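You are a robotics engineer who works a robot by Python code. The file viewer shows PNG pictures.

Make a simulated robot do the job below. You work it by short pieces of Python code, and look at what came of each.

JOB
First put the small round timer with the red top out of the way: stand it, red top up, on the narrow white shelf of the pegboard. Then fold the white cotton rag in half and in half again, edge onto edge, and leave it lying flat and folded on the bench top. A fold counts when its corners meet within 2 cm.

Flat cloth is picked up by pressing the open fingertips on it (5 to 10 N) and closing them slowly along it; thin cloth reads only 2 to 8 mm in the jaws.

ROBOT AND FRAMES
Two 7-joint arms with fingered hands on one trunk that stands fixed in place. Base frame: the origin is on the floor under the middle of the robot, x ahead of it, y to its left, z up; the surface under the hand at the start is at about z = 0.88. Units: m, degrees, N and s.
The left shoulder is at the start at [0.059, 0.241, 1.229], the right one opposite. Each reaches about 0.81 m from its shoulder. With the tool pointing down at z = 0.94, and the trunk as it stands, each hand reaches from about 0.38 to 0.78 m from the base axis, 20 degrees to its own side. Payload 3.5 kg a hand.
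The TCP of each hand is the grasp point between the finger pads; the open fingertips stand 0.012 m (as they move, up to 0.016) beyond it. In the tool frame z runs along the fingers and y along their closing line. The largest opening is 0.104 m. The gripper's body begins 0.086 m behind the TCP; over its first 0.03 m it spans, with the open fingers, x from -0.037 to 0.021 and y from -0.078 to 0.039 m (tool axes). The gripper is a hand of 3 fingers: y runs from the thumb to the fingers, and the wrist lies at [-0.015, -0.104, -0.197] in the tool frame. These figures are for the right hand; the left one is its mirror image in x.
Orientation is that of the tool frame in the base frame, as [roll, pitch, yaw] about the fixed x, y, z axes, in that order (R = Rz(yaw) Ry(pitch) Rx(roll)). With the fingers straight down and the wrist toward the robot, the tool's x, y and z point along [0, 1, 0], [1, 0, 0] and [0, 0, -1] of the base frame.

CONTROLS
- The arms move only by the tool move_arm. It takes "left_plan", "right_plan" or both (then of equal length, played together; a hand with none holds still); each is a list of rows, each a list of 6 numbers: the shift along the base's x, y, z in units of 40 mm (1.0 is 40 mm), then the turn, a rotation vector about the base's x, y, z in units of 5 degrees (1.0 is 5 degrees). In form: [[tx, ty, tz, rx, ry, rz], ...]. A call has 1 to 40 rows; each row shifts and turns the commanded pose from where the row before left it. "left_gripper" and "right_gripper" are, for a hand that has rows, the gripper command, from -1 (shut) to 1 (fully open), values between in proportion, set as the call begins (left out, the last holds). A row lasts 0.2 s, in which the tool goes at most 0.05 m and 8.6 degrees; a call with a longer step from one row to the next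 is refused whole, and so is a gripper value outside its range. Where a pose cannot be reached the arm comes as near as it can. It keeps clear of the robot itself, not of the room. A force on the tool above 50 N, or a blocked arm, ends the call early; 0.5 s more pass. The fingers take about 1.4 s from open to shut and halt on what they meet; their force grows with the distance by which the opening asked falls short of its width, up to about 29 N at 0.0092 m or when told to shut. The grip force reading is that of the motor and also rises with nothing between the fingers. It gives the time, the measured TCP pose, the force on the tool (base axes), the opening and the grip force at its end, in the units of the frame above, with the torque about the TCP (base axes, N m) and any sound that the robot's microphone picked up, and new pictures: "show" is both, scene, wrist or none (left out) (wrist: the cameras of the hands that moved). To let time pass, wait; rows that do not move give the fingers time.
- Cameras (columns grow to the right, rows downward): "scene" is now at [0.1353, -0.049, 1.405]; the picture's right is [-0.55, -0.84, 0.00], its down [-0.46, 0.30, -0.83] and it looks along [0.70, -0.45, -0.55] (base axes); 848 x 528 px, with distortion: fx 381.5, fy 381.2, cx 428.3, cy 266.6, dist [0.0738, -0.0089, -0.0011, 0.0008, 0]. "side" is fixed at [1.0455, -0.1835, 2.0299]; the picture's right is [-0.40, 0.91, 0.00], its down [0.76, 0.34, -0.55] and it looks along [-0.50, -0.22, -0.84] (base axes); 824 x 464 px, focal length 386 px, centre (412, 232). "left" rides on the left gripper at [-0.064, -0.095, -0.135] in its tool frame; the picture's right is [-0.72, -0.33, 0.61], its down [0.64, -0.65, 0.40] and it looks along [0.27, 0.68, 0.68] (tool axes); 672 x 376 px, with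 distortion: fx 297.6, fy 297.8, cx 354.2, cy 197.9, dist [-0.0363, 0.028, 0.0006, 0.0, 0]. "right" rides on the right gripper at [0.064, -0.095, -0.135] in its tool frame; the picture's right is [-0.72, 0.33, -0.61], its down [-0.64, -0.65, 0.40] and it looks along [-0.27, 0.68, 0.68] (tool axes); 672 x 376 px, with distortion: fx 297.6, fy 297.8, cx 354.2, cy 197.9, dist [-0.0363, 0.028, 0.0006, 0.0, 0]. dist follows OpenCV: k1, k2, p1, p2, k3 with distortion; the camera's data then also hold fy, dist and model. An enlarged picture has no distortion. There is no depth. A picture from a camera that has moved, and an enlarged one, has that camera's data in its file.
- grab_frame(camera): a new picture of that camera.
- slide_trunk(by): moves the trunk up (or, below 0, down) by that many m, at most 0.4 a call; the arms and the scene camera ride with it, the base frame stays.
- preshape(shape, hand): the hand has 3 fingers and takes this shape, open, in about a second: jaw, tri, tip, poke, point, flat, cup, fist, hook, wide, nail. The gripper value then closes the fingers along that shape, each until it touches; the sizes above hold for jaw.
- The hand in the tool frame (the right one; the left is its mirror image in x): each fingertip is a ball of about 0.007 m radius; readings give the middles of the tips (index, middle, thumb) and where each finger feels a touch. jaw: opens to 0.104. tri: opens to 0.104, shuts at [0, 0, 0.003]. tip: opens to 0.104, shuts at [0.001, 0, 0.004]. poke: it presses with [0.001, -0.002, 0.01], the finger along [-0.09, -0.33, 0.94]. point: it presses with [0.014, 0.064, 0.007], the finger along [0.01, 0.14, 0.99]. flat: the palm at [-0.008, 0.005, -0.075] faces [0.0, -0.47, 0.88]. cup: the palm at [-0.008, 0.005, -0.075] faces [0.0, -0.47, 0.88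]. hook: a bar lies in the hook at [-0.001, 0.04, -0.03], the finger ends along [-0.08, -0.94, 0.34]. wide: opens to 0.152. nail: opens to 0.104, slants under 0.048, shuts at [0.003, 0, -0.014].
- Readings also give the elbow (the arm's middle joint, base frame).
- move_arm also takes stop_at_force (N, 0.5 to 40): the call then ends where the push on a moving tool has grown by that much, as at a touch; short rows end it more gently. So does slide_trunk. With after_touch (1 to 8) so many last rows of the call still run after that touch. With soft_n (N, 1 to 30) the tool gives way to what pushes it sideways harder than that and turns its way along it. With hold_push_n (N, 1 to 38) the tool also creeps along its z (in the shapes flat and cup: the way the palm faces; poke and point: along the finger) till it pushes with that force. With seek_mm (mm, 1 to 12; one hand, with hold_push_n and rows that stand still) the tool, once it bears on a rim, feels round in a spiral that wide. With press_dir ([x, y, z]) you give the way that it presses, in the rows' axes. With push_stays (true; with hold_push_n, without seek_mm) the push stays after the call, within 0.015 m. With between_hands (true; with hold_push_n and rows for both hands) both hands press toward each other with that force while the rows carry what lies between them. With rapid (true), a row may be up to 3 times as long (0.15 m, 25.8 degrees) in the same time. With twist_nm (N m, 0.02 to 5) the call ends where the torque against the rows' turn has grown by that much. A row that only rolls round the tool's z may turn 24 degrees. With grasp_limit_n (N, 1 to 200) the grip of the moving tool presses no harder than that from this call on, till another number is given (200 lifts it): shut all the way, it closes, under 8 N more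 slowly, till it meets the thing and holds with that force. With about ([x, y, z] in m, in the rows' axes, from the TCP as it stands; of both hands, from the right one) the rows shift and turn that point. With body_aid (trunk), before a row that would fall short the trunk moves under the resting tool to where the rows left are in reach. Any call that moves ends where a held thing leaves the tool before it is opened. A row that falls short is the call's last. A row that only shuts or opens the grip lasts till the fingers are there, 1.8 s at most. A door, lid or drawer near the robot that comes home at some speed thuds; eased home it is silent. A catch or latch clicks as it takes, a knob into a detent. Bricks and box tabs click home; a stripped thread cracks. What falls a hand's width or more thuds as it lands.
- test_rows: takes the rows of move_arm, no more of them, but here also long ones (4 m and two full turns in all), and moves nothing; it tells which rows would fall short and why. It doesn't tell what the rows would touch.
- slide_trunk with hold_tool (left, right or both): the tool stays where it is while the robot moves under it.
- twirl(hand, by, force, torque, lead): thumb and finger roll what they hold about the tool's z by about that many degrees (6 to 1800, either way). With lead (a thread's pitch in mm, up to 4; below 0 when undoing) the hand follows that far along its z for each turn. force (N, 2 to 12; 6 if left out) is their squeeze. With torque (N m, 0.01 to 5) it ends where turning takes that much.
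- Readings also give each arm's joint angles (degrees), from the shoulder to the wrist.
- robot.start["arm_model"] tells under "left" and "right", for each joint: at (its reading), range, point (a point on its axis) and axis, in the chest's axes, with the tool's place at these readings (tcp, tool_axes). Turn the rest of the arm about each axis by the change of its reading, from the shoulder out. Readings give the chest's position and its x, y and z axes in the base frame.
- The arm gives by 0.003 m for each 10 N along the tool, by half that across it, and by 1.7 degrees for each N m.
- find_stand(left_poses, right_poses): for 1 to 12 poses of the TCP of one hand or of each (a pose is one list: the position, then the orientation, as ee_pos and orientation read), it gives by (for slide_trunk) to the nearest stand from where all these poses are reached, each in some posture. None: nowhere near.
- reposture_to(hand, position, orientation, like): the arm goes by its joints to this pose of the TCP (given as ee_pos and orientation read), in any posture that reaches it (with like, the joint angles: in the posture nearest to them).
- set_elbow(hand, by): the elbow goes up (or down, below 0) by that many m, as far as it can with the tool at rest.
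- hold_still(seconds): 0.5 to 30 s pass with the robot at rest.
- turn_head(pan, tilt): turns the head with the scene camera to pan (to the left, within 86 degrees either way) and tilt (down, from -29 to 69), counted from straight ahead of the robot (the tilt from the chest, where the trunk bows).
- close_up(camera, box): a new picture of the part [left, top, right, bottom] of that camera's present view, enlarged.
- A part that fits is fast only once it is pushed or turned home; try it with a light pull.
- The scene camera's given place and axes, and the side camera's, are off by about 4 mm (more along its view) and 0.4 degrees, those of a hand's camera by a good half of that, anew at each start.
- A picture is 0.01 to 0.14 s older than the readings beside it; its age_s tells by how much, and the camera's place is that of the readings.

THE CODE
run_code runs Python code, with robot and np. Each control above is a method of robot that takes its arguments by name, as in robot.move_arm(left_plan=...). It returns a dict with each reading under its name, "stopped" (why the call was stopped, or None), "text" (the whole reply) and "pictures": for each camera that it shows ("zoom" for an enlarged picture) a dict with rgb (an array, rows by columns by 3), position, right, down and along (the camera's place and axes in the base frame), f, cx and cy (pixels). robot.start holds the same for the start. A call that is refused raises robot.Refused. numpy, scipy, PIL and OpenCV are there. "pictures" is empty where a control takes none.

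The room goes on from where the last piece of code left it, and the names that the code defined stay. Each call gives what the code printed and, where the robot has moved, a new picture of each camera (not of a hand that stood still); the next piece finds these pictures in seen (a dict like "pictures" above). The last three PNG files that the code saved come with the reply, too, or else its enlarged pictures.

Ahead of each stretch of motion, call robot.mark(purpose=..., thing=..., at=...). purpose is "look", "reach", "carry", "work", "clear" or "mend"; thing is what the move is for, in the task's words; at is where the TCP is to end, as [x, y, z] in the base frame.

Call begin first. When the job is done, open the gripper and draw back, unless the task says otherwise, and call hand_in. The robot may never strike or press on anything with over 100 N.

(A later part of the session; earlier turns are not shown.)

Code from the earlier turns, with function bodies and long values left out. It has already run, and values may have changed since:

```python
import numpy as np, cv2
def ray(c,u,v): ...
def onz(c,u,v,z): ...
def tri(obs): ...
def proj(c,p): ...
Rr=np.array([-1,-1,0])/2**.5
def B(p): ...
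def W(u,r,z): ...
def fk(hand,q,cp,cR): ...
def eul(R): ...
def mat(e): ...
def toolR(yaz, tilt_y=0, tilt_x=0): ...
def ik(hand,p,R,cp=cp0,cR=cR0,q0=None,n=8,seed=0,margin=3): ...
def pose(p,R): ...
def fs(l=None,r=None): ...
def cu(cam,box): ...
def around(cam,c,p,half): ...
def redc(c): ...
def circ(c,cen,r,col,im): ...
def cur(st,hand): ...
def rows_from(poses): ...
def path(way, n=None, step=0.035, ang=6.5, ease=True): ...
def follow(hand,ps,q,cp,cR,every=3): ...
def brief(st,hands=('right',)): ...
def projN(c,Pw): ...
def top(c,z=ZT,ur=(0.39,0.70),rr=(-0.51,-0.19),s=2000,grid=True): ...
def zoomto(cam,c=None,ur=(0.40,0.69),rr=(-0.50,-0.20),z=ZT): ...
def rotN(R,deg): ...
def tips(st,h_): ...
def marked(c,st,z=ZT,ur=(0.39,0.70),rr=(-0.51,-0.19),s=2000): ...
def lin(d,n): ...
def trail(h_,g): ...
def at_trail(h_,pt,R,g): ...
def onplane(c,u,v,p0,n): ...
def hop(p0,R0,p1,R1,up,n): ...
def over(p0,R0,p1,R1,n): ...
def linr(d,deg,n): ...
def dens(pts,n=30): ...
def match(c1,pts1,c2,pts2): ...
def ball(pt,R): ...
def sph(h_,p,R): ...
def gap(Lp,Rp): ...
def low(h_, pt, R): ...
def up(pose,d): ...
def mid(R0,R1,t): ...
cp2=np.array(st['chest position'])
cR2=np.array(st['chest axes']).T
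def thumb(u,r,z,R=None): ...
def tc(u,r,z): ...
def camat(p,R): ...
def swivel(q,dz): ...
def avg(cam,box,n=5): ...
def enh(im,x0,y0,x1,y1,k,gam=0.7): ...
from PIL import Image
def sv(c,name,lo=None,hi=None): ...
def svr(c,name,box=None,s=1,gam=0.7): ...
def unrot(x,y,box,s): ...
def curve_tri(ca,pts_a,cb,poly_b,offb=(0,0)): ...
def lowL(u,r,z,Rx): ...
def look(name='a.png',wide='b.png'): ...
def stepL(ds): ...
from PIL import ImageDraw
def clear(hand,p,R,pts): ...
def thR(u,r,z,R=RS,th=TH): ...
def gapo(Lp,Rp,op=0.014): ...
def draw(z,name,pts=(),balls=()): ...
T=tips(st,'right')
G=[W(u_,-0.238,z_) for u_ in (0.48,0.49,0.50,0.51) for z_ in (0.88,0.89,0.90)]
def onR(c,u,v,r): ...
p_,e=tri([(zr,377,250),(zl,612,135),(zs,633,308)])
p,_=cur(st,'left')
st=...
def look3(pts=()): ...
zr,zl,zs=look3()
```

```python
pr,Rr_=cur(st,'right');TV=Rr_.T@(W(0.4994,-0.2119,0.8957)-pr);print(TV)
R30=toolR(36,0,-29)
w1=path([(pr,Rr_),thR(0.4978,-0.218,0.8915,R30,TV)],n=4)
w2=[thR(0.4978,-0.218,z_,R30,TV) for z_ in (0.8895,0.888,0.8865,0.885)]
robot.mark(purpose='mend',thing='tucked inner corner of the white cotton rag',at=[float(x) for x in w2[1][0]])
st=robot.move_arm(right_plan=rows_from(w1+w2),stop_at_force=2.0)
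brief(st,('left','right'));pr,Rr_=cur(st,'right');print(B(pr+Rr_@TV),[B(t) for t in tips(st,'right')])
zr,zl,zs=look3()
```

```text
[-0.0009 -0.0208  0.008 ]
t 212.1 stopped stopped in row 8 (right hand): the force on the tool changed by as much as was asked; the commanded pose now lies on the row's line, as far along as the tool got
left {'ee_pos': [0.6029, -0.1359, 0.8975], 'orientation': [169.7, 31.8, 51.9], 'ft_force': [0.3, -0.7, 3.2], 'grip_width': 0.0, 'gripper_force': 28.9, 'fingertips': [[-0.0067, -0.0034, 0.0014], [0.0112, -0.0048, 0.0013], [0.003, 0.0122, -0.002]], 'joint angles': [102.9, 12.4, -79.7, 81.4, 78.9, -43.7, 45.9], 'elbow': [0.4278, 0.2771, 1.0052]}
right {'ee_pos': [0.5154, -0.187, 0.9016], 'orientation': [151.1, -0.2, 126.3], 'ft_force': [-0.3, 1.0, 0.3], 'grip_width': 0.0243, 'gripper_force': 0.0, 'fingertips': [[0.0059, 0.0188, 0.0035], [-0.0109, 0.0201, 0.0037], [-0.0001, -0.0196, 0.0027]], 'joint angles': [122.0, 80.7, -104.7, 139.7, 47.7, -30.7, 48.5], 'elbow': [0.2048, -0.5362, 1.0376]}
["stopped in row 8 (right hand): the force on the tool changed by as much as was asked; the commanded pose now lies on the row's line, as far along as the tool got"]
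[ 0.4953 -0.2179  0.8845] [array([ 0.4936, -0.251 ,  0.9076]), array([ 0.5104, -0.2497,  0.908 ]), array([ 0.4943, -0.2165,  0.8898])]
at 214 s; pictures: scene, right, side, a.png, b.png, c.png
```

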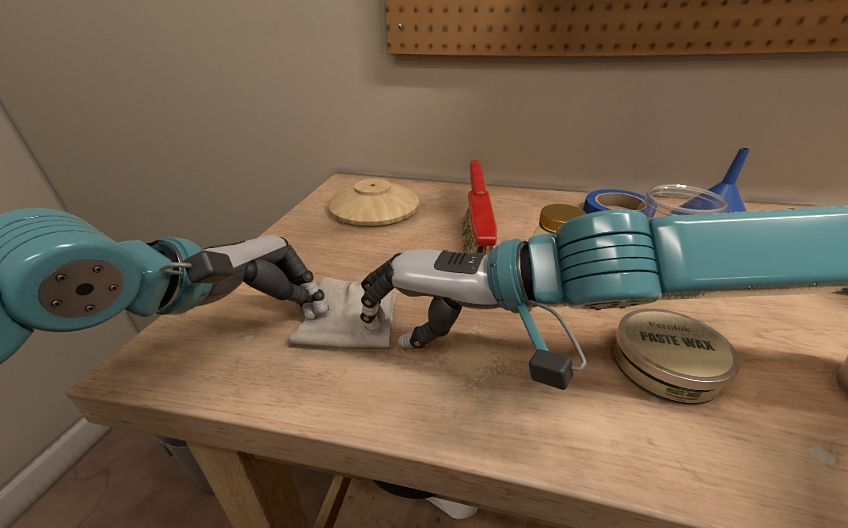

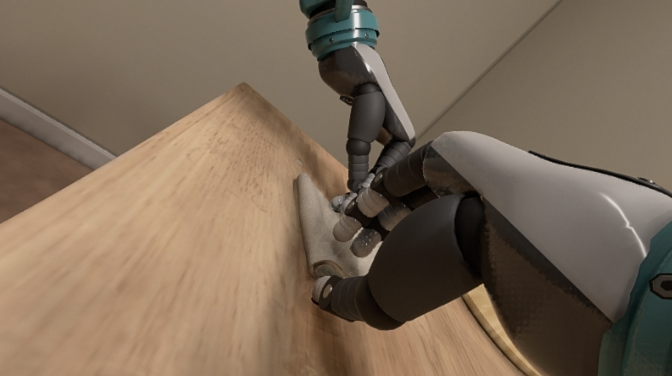

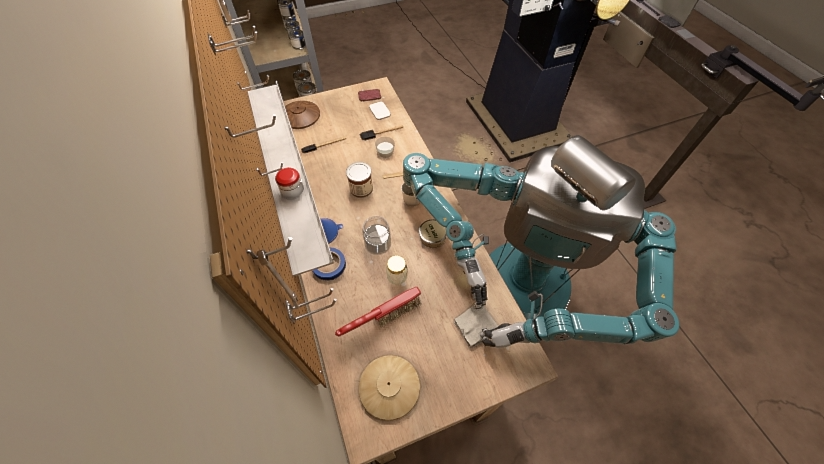

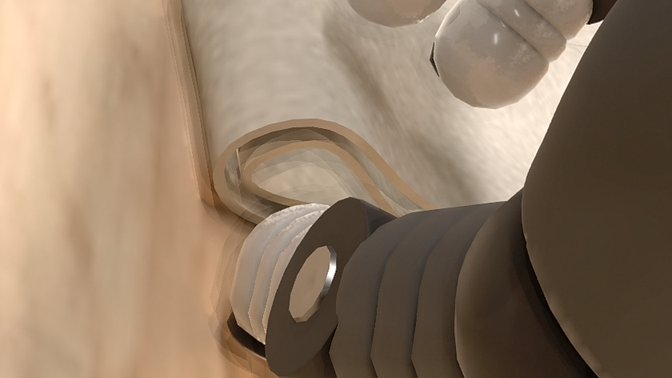

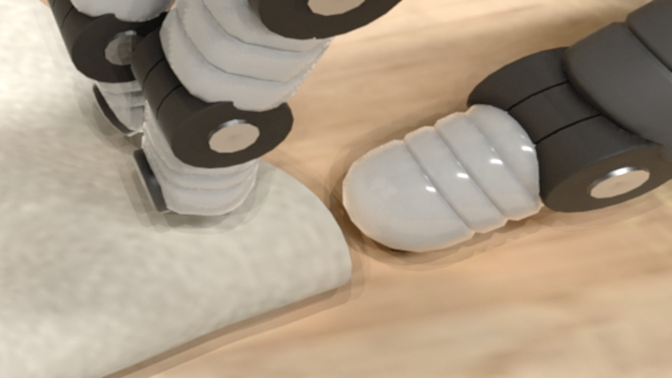

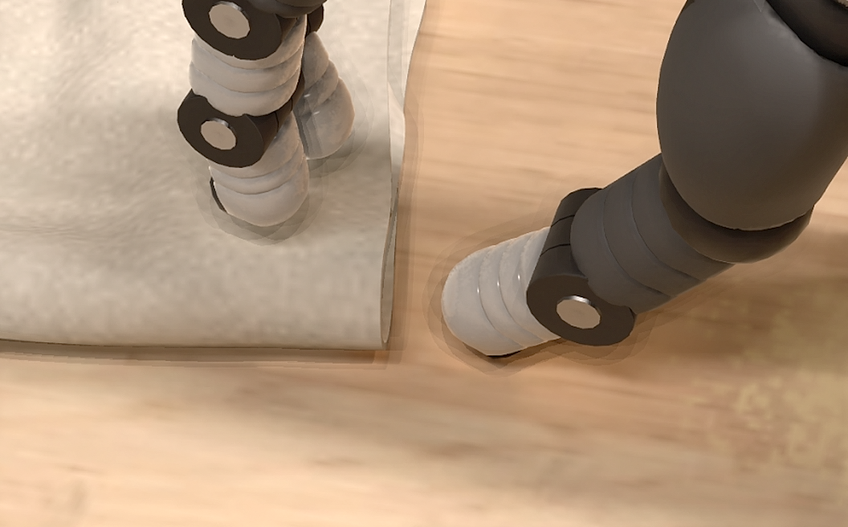

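```python
TM=np.array([0,-0.0205,0.0055]);pr,Rr_=cur(st,'right');b0=B(pr+Rr_@TM);print(b0)
def TP(du,dr,dz,phi,psi=36): return thR(b0[0]+du,b0[1]+dr,b0[2]+dz,toolR(psi,0,-phi),TM)
way=[(pr,Rr_),TP(0.001,-0.004,0.001,29),TP(0.0015,-0.008,0.001,29),TP(0.002,-0.0105,0.0012,30),TP(0.002,-0.0115,0.003,33.5),TP(0.002,-0.0125,0.0055,37),TP(0.002,-0.014,0.008,40),TP(0.002,-0.015,0.009,42)]
o=follow('right',way,st['right_joint angles'],cp2,cR2,every=7);print(clear('right',*way[-1],o[-1][1]))
robot.mark(purpose='mend',thing='tucked inner corner of the white cotton rag',at=[float(x) for x in way[-1][0]])
st=robot.move_arm(right_plan=rows_from(way),stop_at_force=4)
brief(st,('right',));pr,Rr_=cur(st,'right');print(B(pr+Rr_@TM)-b0,[B(t) for t in tips(st,'right')])
zr,zl,zs=look3()
```

```text
[ 0.4943 -0.2171  0.8869]
0 0.0 [ 122.   81. -105.  140.   48.  -31.   49.] elb [ 0.205 -0.533  1.035] wr [ 0.374 -0.31   1.024]
7 0.0 [108.  83. -99. 141.   9. -23.  78.] elb [ 0.194 -0.536  1.02 ] wr [ 0.364 -0.315  0.99 ]
{'brush': np.float64(0.111), 'brush2': np.float64(0.156), 'jar': np.float64(0.131), 'wax': np.float64(0.034), 'cup': np.float64(0.016), 'glass': np.float64(0.118), 'bench': np.float64(0.02)}
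t 216.1 stopped None
right {'ee_pos': [0.5237, -0.18, 0.915], 'orientation': [138.1, 0.3, 125.6], 'ft_force': [1.1, 0.6, -0.2], 'grip_width': 0.0243, 'gripper_force': 0.0, 'fingertips': [[0.0059, 0.0188, 0.0035], [-0.0109, 0.0201, 0.0037], [-0.0001, -0.0196, 0.0027]], 'joint angles': [108.1, 82.9, -98.2, 141.3, 9.7, -23.5, 76.9], 'elbow': [0.198, -0.5366, 1.0211]}
[ 0.0015 -0.0145  0.0103] [array([ 0.4944, -0.2601,  0.9249]), array([ 0.5111, -0.2585,  0.9257]), array([ 0.4957, -0.2304,  0.8999])]
at 218 s; pictures: scene, right, side, a.png, b.png, c.png
```

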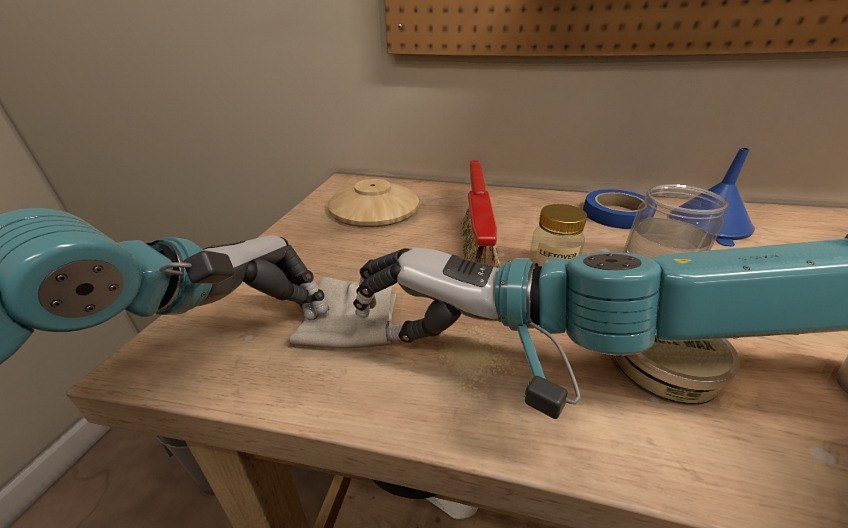

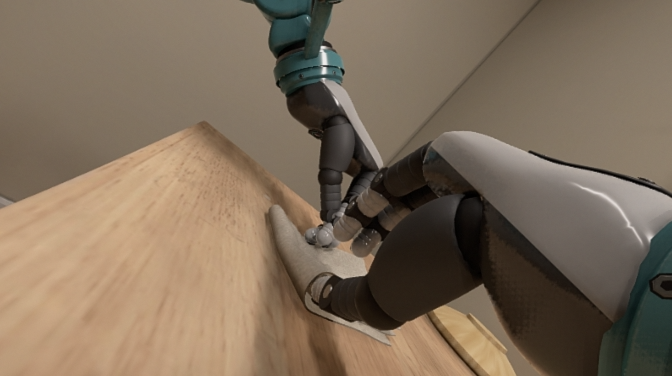

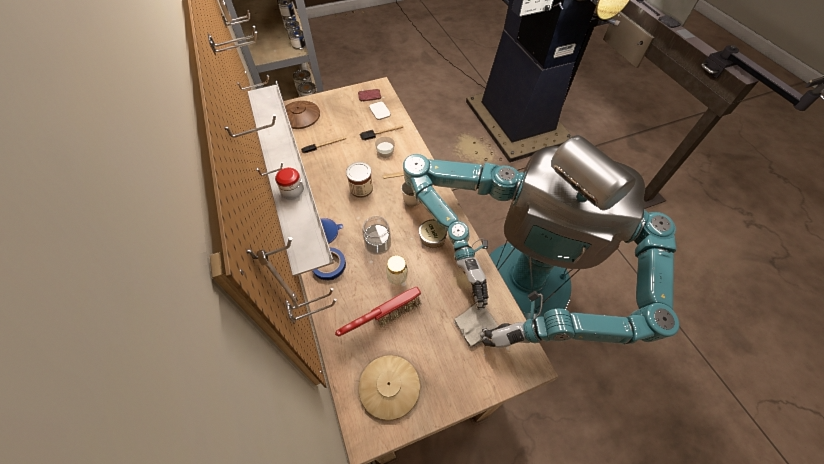

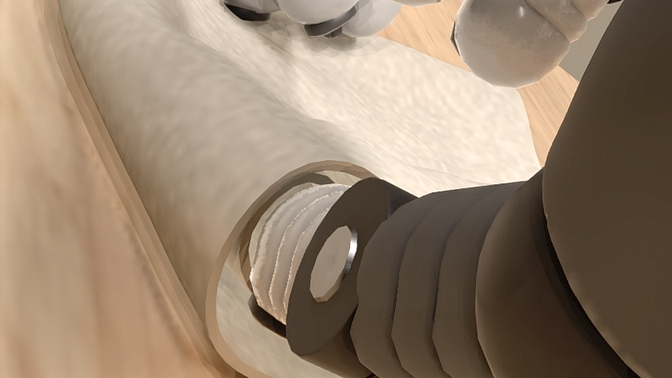

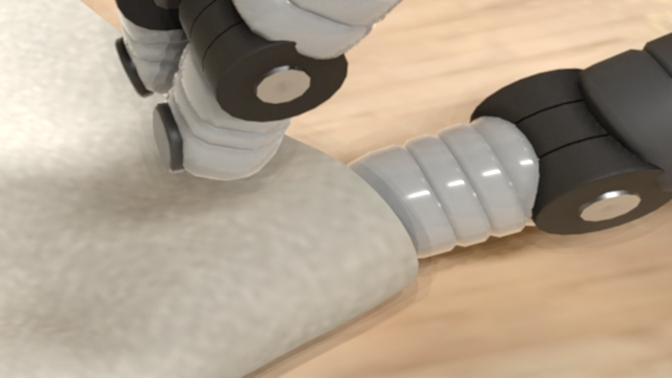

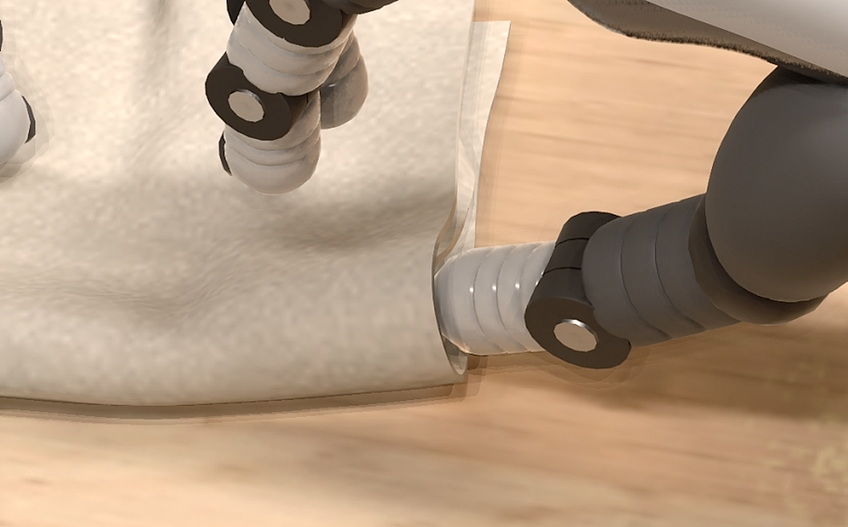

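```python
z=avg('right',[285,260,405,355],n=4);draw(z,'a.png')
z=avg('scene',[370,300,420,350],n=4);draw(z,'b.png')
z=avg('side',[440,290,510,340],n=4);draw(z,'c.png')
```

```text
at 222 s; pictures: a.png, b.png, c.png
```

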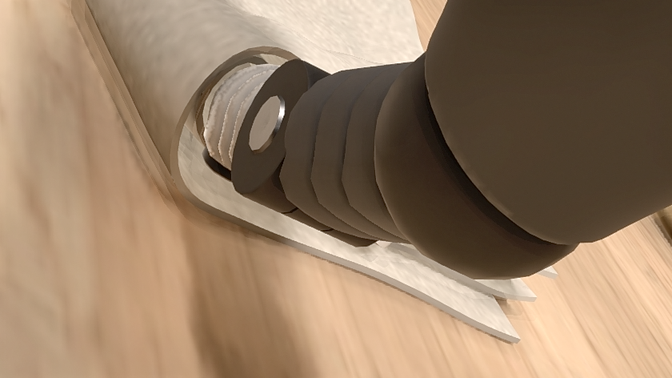

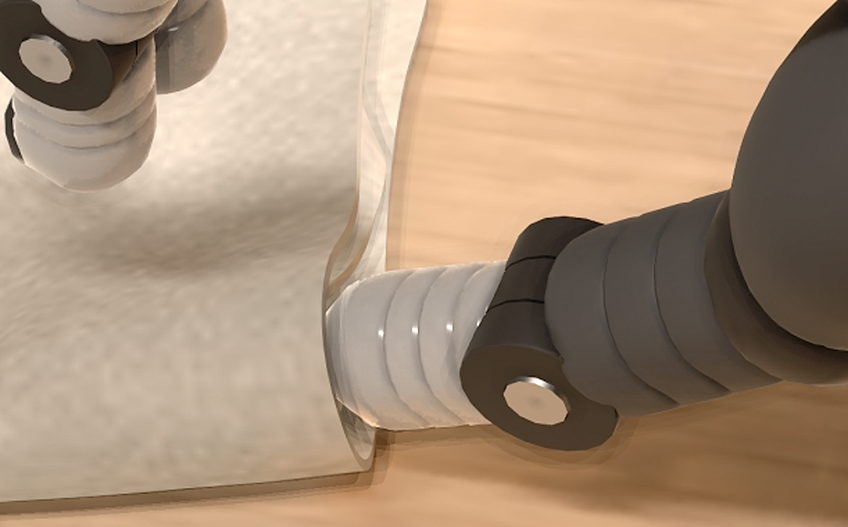

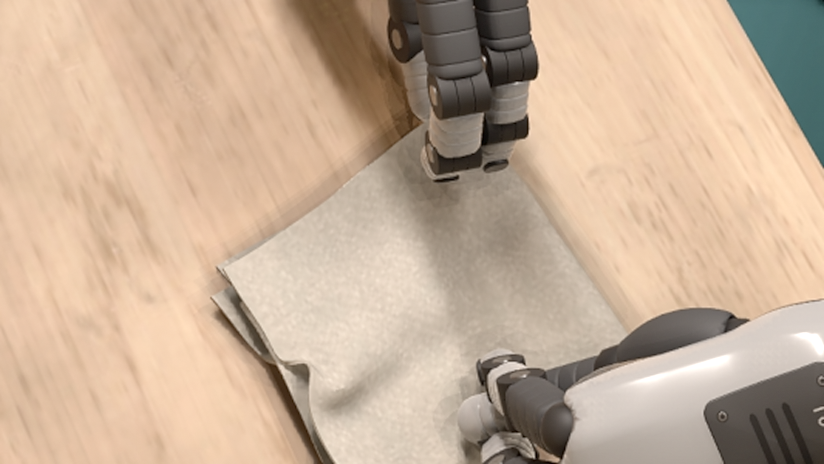

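```python
def goT(list_,**kw):
    global st,pr,Rr_,last
    way=[last]+[TP(*x) for x in list_];last=way[-1]
    robot.mark(purpose='mend',thing='tucked inner corner of the white cotton rag',at=[float(x) for x in way[-1][0]])
    st=robot.move_arm(right_plan=rows_from(way),**kw)
    brief(st,('right',));pr,Rr_=cur(st,'right');print(B(pr+Rr_@TM)-b0,[B(t) for t in tips(st,'right')],st['left_ft_force'])
def look4():
    T=tips(st,'right')
    z=avg('right',[280,255,420,365],n=3);draw(z,'a.png')
    c=robot.grab_frame(camera='scene')['pictures']['scene'];u,v=proj(c,T[2]+W(0.015,-0.012,0));z=avg('scene',[u-64,v-40,u+64,v+40],n=3);draw(z,'b.png')
    z=avg('side',[430,290,530,356],n=3);draw(z,'c.png')
last=way[-1]
goT([(0.003,-0.017,0.0095,42.5),(0.0045,-0.0195,0.0095,43),(0.006,-0.022,0.009,43)],stop_at_force=4)
look4()
```

```text
t 223.2 stopped None
right {'ee_pos': [0.533, -0.1784, 0.9156], 'orientation': [137.0, -0.1, 125.6], 'ft_force': [-0.5, -0.2, 0.0], 'grip_width': 0.0243, 'gripper_force': 0.1, 'fingertips': [[0.0059, 0.0188, 0.0035], [-0.0109, 0.0201, 0.0037], [-0.0001, -0.0196, 0.0027]], 'joint angles': [106.6, 81.6, -97.2, 139.8, 6.2, -23.0, 80.3], 'elbow': [0.2018, -0.5357, 1.0172]}
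[ 0.0069 -0.0225  0.0107] [array([ 0.4999, -0.2676,  0.9259]), array([ 0.5166, -0.2659,  0.9266]), array([ 0.5011, -0.2384,  0.9003])] [0.3, 0.6, 4.0]
at 226 s; pictures: scene, right, side, a.png, b.png, c.png
```

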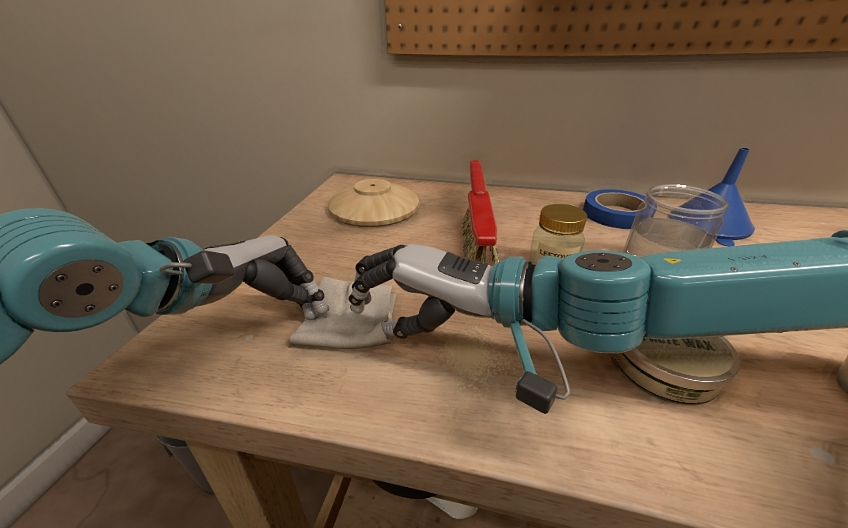

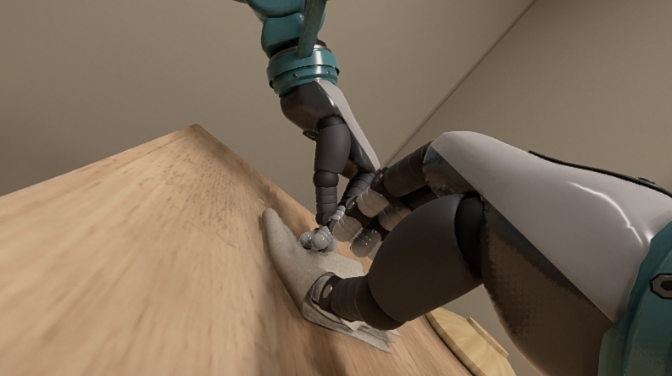

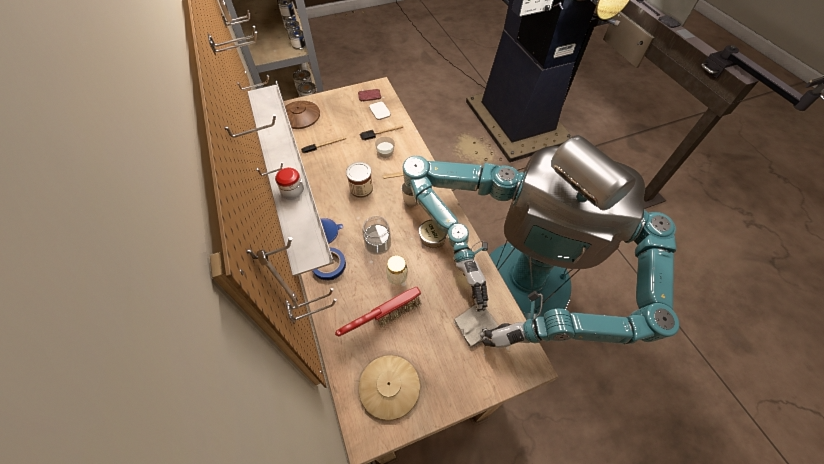

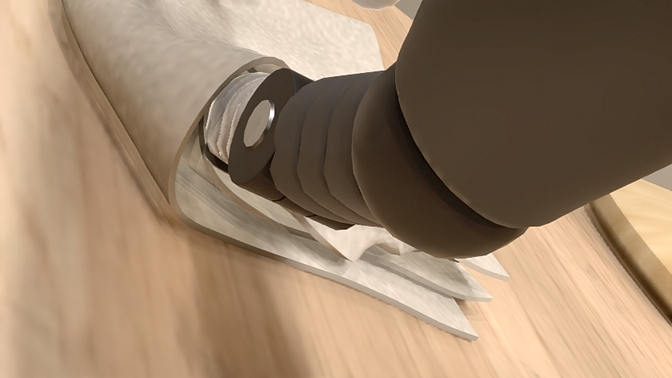

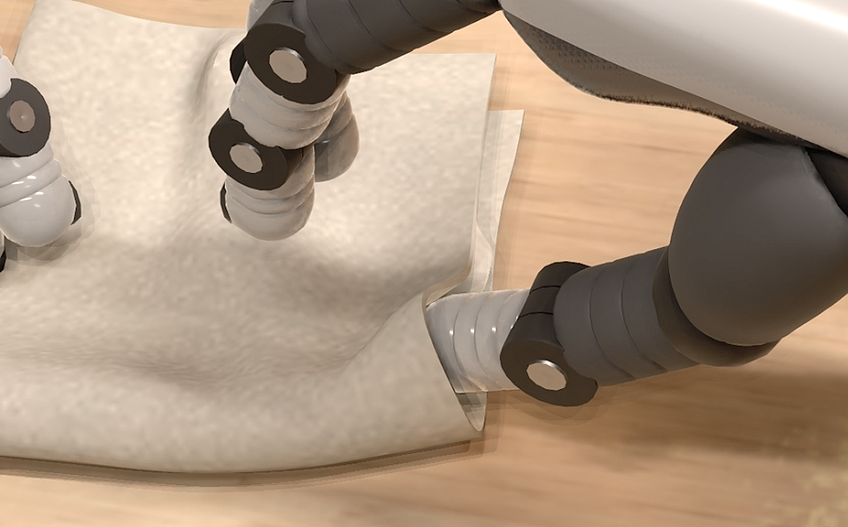

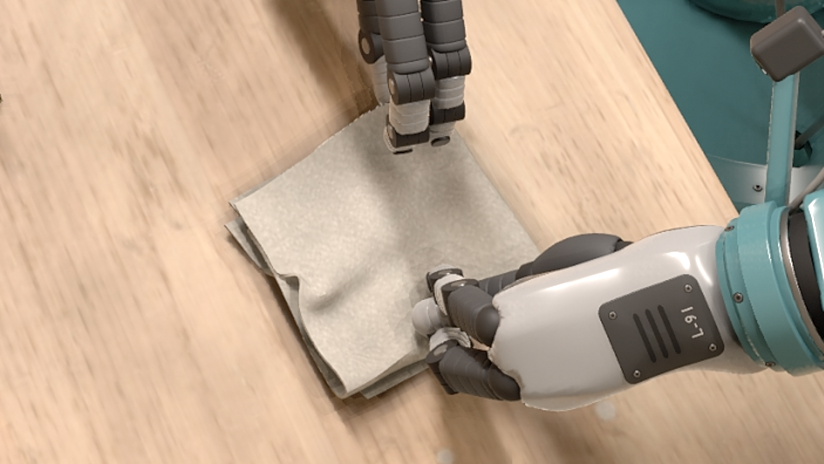

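```python
goT([(0.006,-0.025,0.008,43),(0.006,-0.028,0.007,43),(0.0065,-0.031,0.006,43)],stop_at_force=4)
look4()
```

```text
t 226.7 stopped None
right {'ee_pos': [0.5402, -0.1711, 0.9123], 'orientation': [136.9, 0.0, 125.5], 'ft_force': [-1.2, -0.2, 0.6], 'grip_width': 0.0243, 'gripper_force': 0.1, 'fingertips': [[0.0059, 0.0188, 0.0035], [-0.0109, 0.0201, 0.0037], [-0.0001, -0.0196, 0.0027]], 'joint angles': [105.3, 79.3, -96.6, 138.5, 4.4, -24.1, 81.8], 'elbow': [0.2119, -0.5302, 1.0139]}
[ 0.0068 -0.0328  0.0074] [array([ 0.4998, -0.2779,  0.9226]), array([ 0.5166, -0.2762,  0.9233]), array([ 0.501 , -0.2487,  0.8969])] [-0.6, 0.5, 3.2]
at 229 s; pictures: scene, right, side, a.png, b.png, c.png
```

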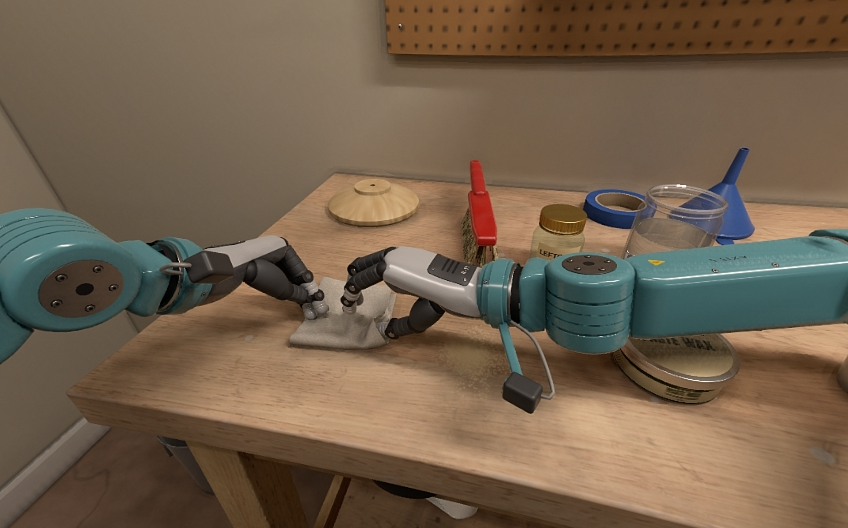

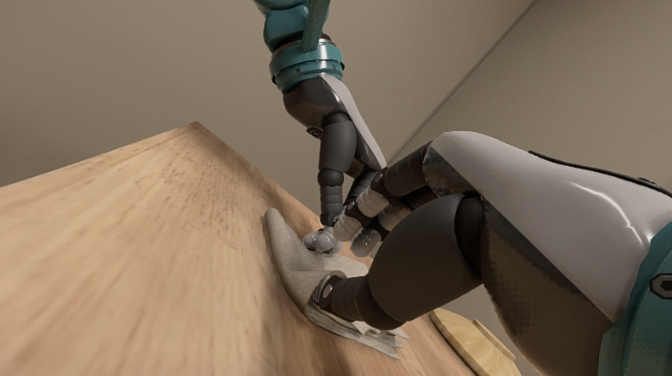

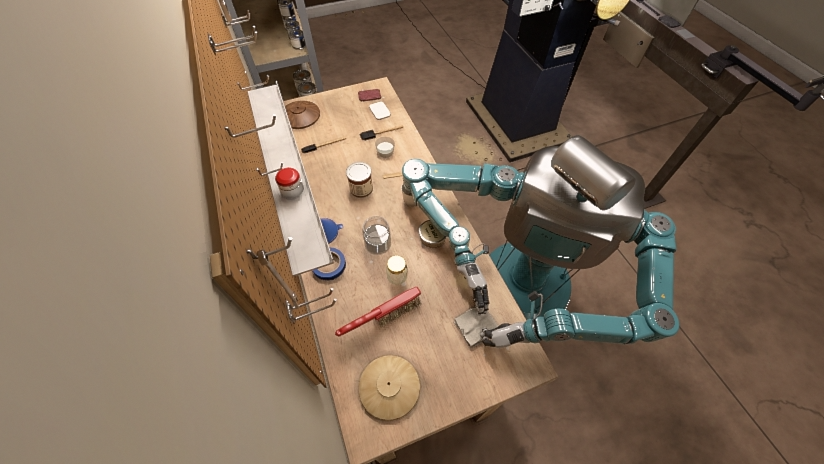

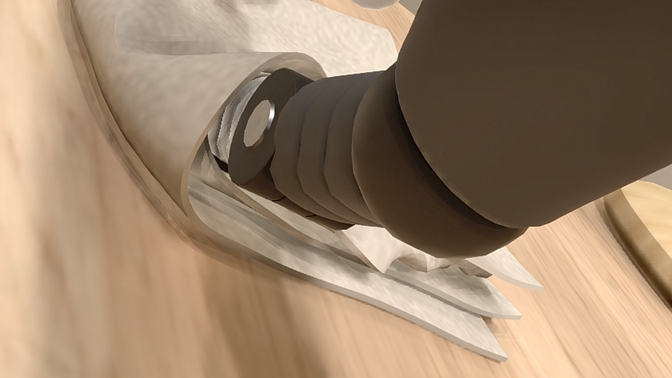

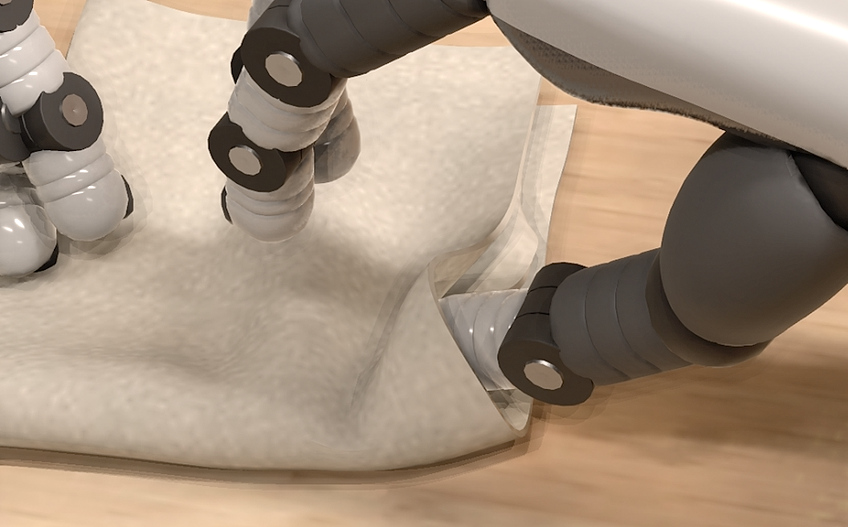

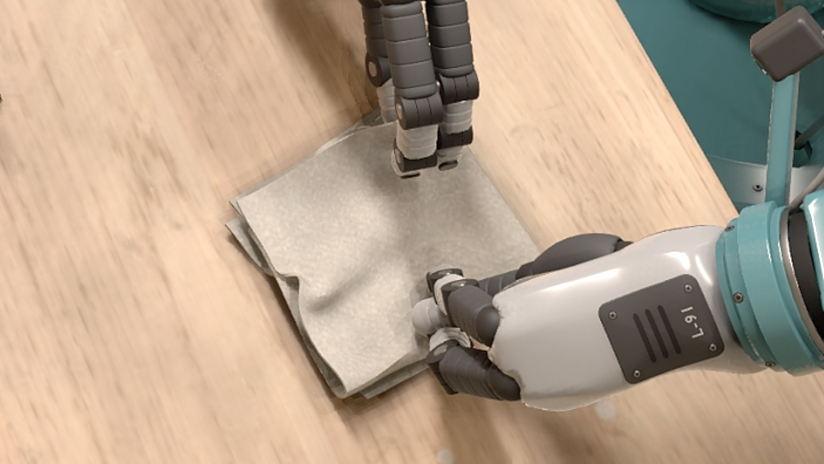

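```python
robot.mark(purpose='mend',thing='tucked inner corner of the white cotton rag',at=[float(x) for x in last[0]])
plan=[(0.011,-0.032,0.006,42.5,37),(0.017,-0.033,0.006,42,38),(0.023,-0.0345,0.006,41.5,39),(0.029,-0.036,0.006,41,40),(0.033,-0.037,0.006,40.5,41)]
o=follow('right',[last]+[TP(*x) for x in plan],st['right_joint angles'],cp2,cR2,every=1)
print(clear('right',*TP(*plan[-1]),o[-1][1]),gapo(cur(st,'left'),TP(*plan[-1])))
print(robot.test_rows(right_plan=rows_from([last]+[TP(*x) for x in plan]))['text'])
```

```text
0 0.0 [105.  80. -97. 139.   4. -24.  82.] elb [ 0.212 -0.532  1.016] wr [ 0.377 -0.308  0.984]
1 0.0 [107.  80. -98. 137.   7. -21.  79.] elb [ 0.212 -0.532  1.018] wr [ 0.384 -0.313  0.986]
2 0.0 [109.  79. -99. 135.  10. -18.  76.] elb [ 0.213 -0.532  1.02 ] wr [ 0.392 -0.319  0.987]
3 0.0 [ 111.   79. -101.  133.   14.  -16.   73.] elb [ 0.215 -0.531  1.023] wr [ 0.4   -0.324  0.989]
4 0.0 [ 115.   79. -105.  131.   19.  -13.   69.] elb [ 0.217 -0.53   1.027] wr [ 0.408 -0.329  0.991]
5 0.0 [ 119.   78. -108.  129.   23.  -11.   65.] elb [ 0.219 -0.53   1.032] wr [ 0.415 -0.333  0.993]
{'brush': np.float64(0.067), 'brush2': np.float64(0.114), 'jar': np.float64(0.083), 'wax': np.float64(0.039), 'cup': np.float64(0.029), 'glass': np.float64(0.089), 'bench': np.float64(0.017)} 0.033
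every row is in reach
right fingertips at the last pose, as now bent (base frame): [[0.572, -0.171, 0.922], [0.584, -0.183, 0.921], [0.553, -0.195, 0.896]]
at 230 s; pictures: scene, side
```

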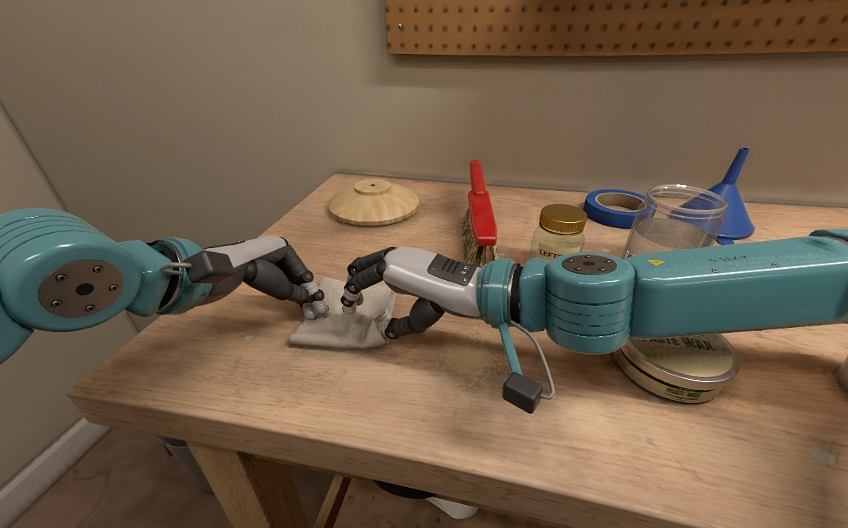

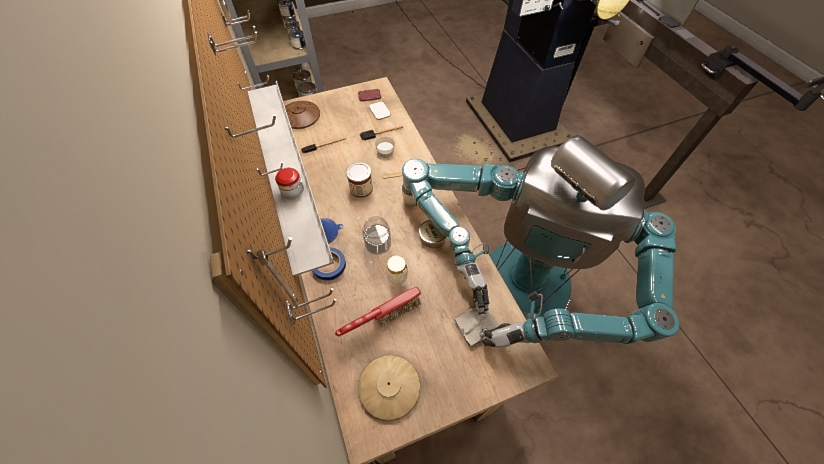

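```python
goT(plan[:3],stop_at_force=4)
look4()
```

```text
t 230.9 stopped None
right {'ee_pos': [0.5561, -0.18, 0.9122], 'orientation': [138.3, 0.1, 129.1], 'ft_force': [-0.4, -0.5, 0.1], 'grip_width': 0.0243, 'gripper_force': 0.1, 'fingertips': [[0.0059, 0.0188, 0.0035], [-0.0109, 0.0201, 0.0037], [-0.0001, -0.0196, 0.0027]], 'joint angles': [110.6, 78.8, -100.5, 132.7, 14.7, -15.9, 72.4], 'elbow': [0.2162, -0.5298, 1.0212]}
[ 0.025  -0.0372  0.0076] [array([ 0.5163, -0.2828,  0.9221]), array([ 0.5331, -0.2822,  0.9228]), array([ 0.5193, -0.2532,  0.8971])] [0.1, 0.4, 3.9]
at 233 s; pictures: scene, right, side, a.png, b.png, c.png
```

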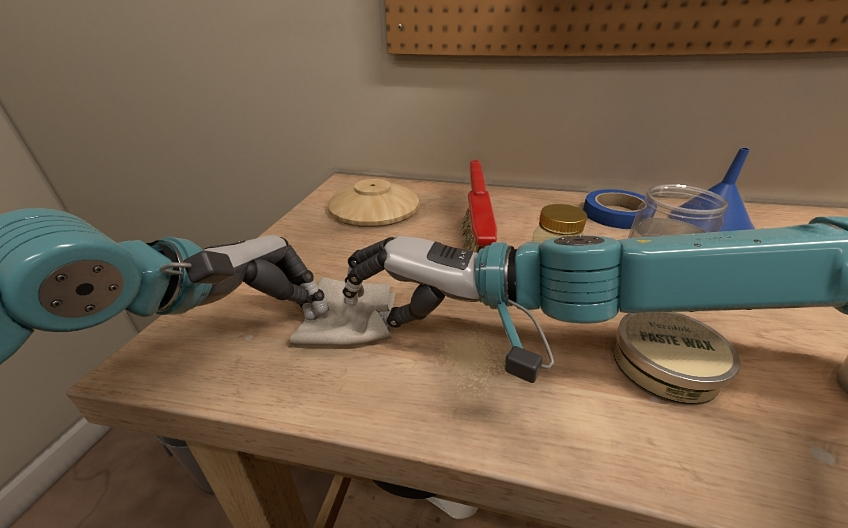

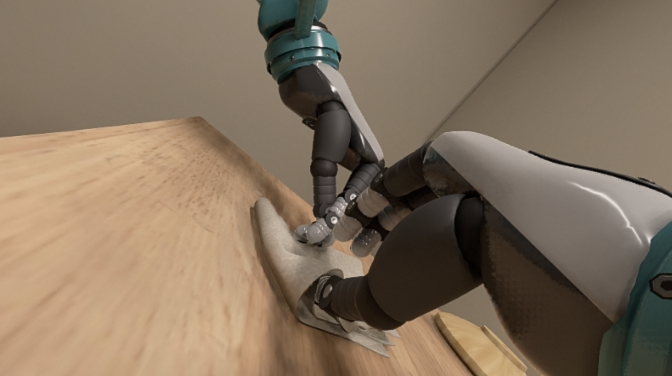

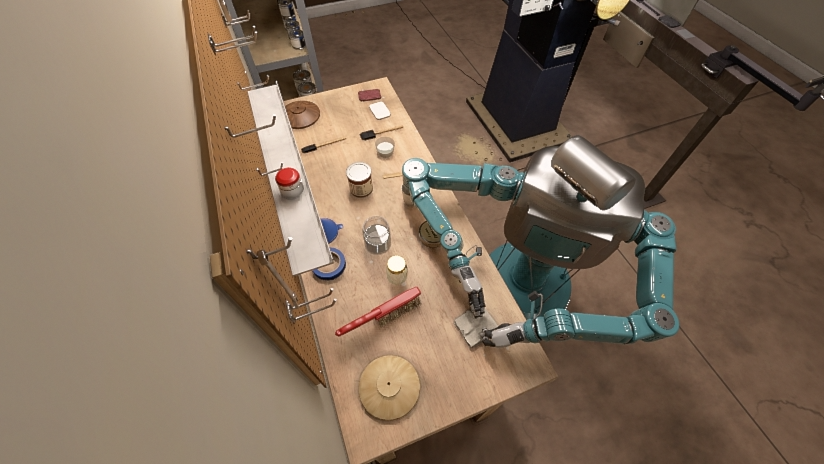

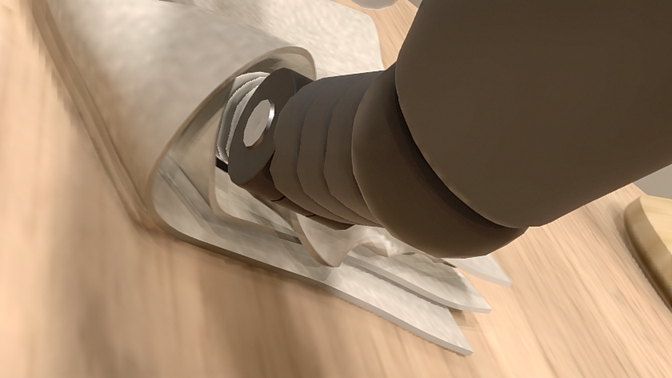

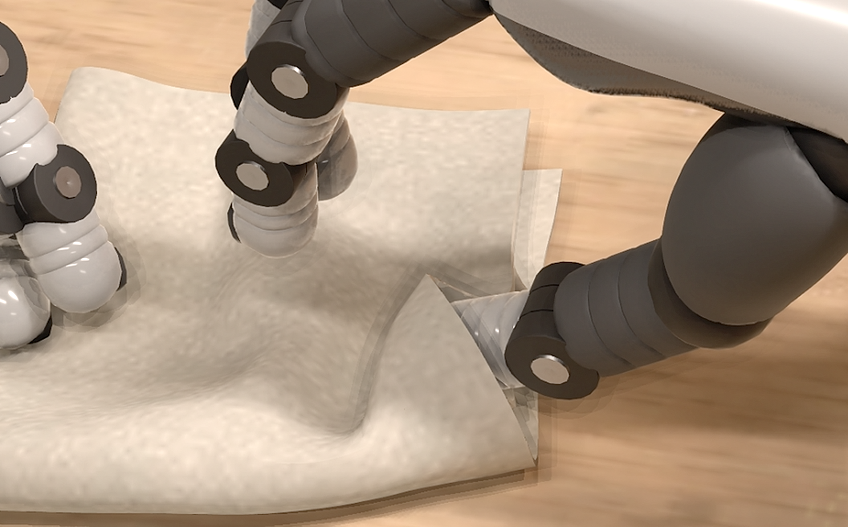

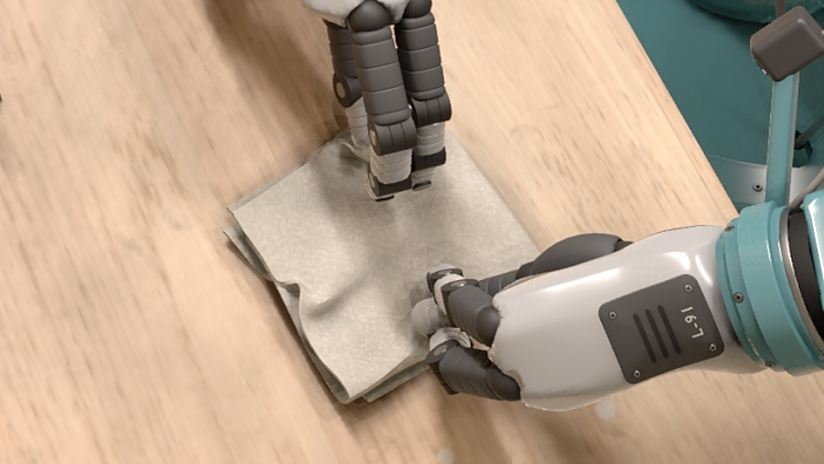

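```python
goT([(0.016,-0.031,0.006,42,38),(0.009,-0.027,0.006,42,38),(0.004,-0.022,0.006,41,38),(0.002,-0.016,0.006,40,38),(0.002,-0.010,0.0055,38,38),(0.002,-0.004,0.005,36,38),(0.003,0.003,0.005,34,38)],stop_at_force=4)
look4()
```

```text
t 235.4 stopped None
right {'ee_pos': [0.5156, -0.1929, 0.9087], 'orientation': [145.9, -0.1, 128.0], 'ft_force': [-0.4, 0.0, -1.0], 'grip_width': 0.0243, 'gripper_force': 0.0, 'fingertips': [[0.0059, 0.0188, 0.0035], [-0.0109, 0.0201, 0.0037], [-0.0001, -0.0196, 0.0027]], 'joint angles': [118.9, 84.4, -103.9, 139.7, 43.3, -23.3, 48.4], 'elbow': [0.1876, -0.5373, 1.0265]}
[0.005  0.0027 0.0058] [array([ 0.4973, -0.2463,  0.9164]), array([ 0.5141, -0.2454,  0.9169]), array([ 0.4993, -0.2136,  0.8955])] [0.9, -0.3, 3.7]
at 238 s; pictures: scene, right, side, a.png, b.png, c.png
```

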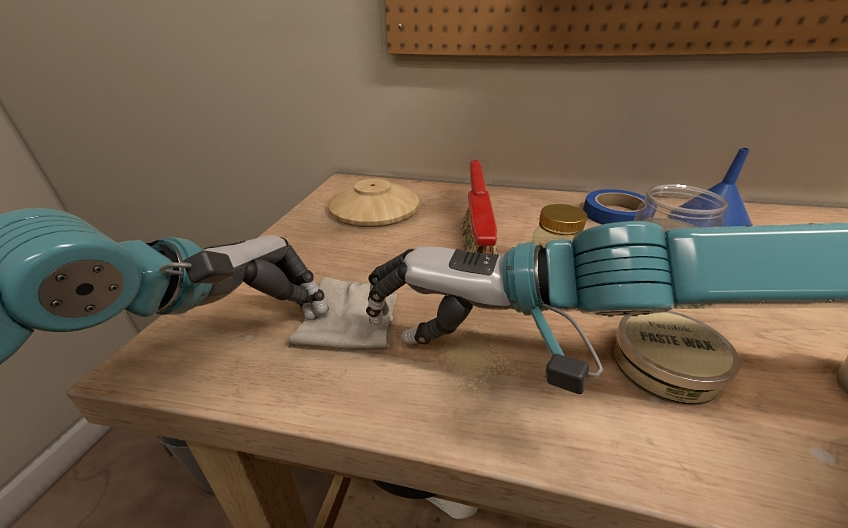

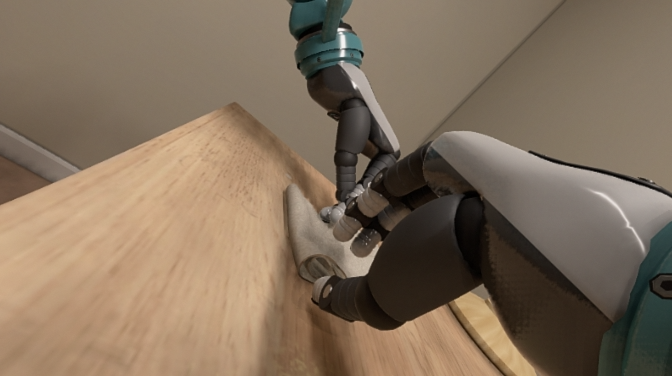

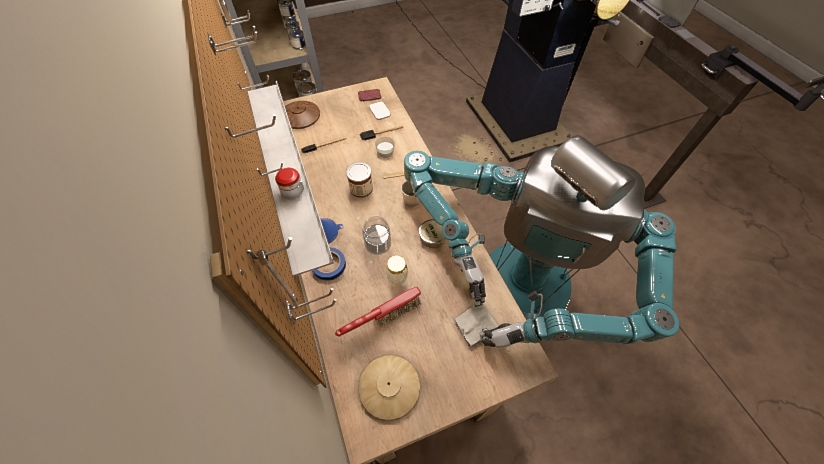

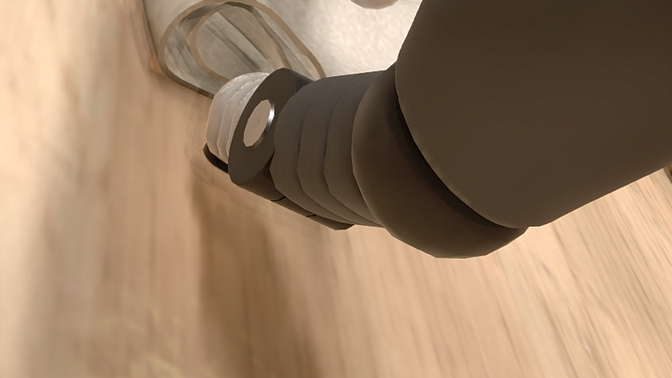

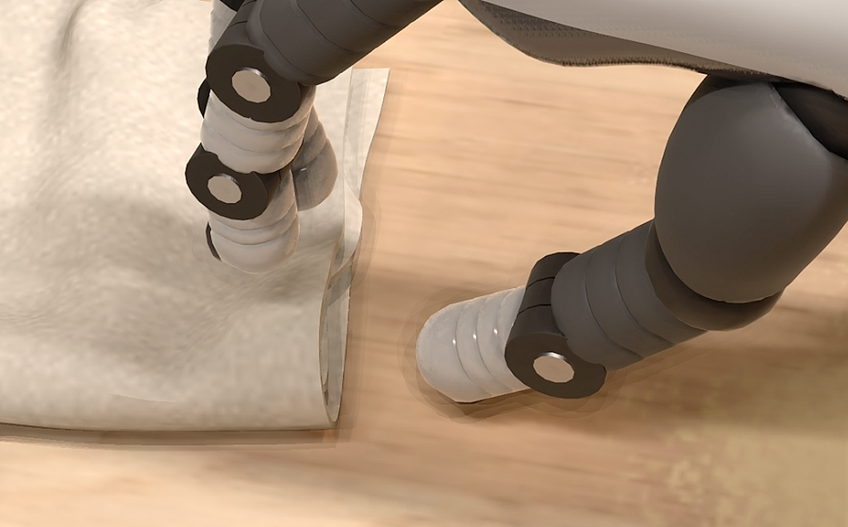

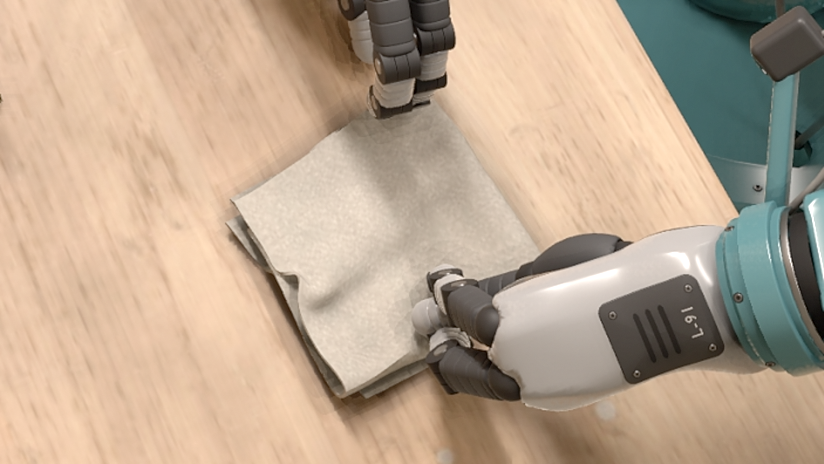

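```python
def TA(u,r,z,phi=43,psi=42): return TP(u-b0[0],r-b0[1],z-b0[2],phi,psi)
way=path([last,TA(0.54,-0.212,0.896,39,40),TA(0.580,-0.222,0.8935)],n=7)
o=follow('right',way,st['right_joint angles'],cp2,cR2,every=2);print([{k:float(v) for k,v in clear('right',*w_,x[1]).items() if v<0.03} for w_,x in zip(way,o)])
cc=camat(*way[-1]);print(B(cc['position']))
```

```text
0 0.0 [ 119.   84. -104.  140.   43.  -24.   49.] elb [ 0.187 -0.538  1.028] wr [ 0.368 -0.325  1.013]
2 0.0 [ 119.   86. -105.  136.   49.  -17.   40.] elb [ 0.178 -0.539  1.026] wr [ 0.378 -0.345  1.009]
4 0.0 [ 121.   87. -109.  129.   72.   -9.   16.] elb [ 0.175 -0.54   1.025] wr [ 0.399 -0.373  0.998]
6 0.0 [101.  85. -90. 122. 129.  -7. -43.] elb [ 0.185 -0.538  1.017] wr [ 0.423 -0.394  0.987]
7 0.0 [ 95.  84. -84. 120. 138.  -8. -54.] elb [ 0.188 -0.537  1.014] wr [ 0.429 -0.398  0.985]
[{'cup': 0.026, 'bench': 0.017}, {'cup': 0.025, 'bench': 0.018}, {'cup': 0.023, 'bench': 0.02}, {'cup': 0.021, 'bench': 0.021}, {'cup': 0.021, 'bench': 0.02}, {'cup': 0.018, 'bench': 0.019}, {'wax': 0.029, 'cup': 0.012, 'bench': 0.018}, {'brush': 0.029, 'jar': 0.029, 'wax': 0.026, 'cup': 0.009, 'bench': 0.017}]
[ 0.5533 -0.0386  1.0031]
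at 238 s; pictures: none, as the robot has not moved
```

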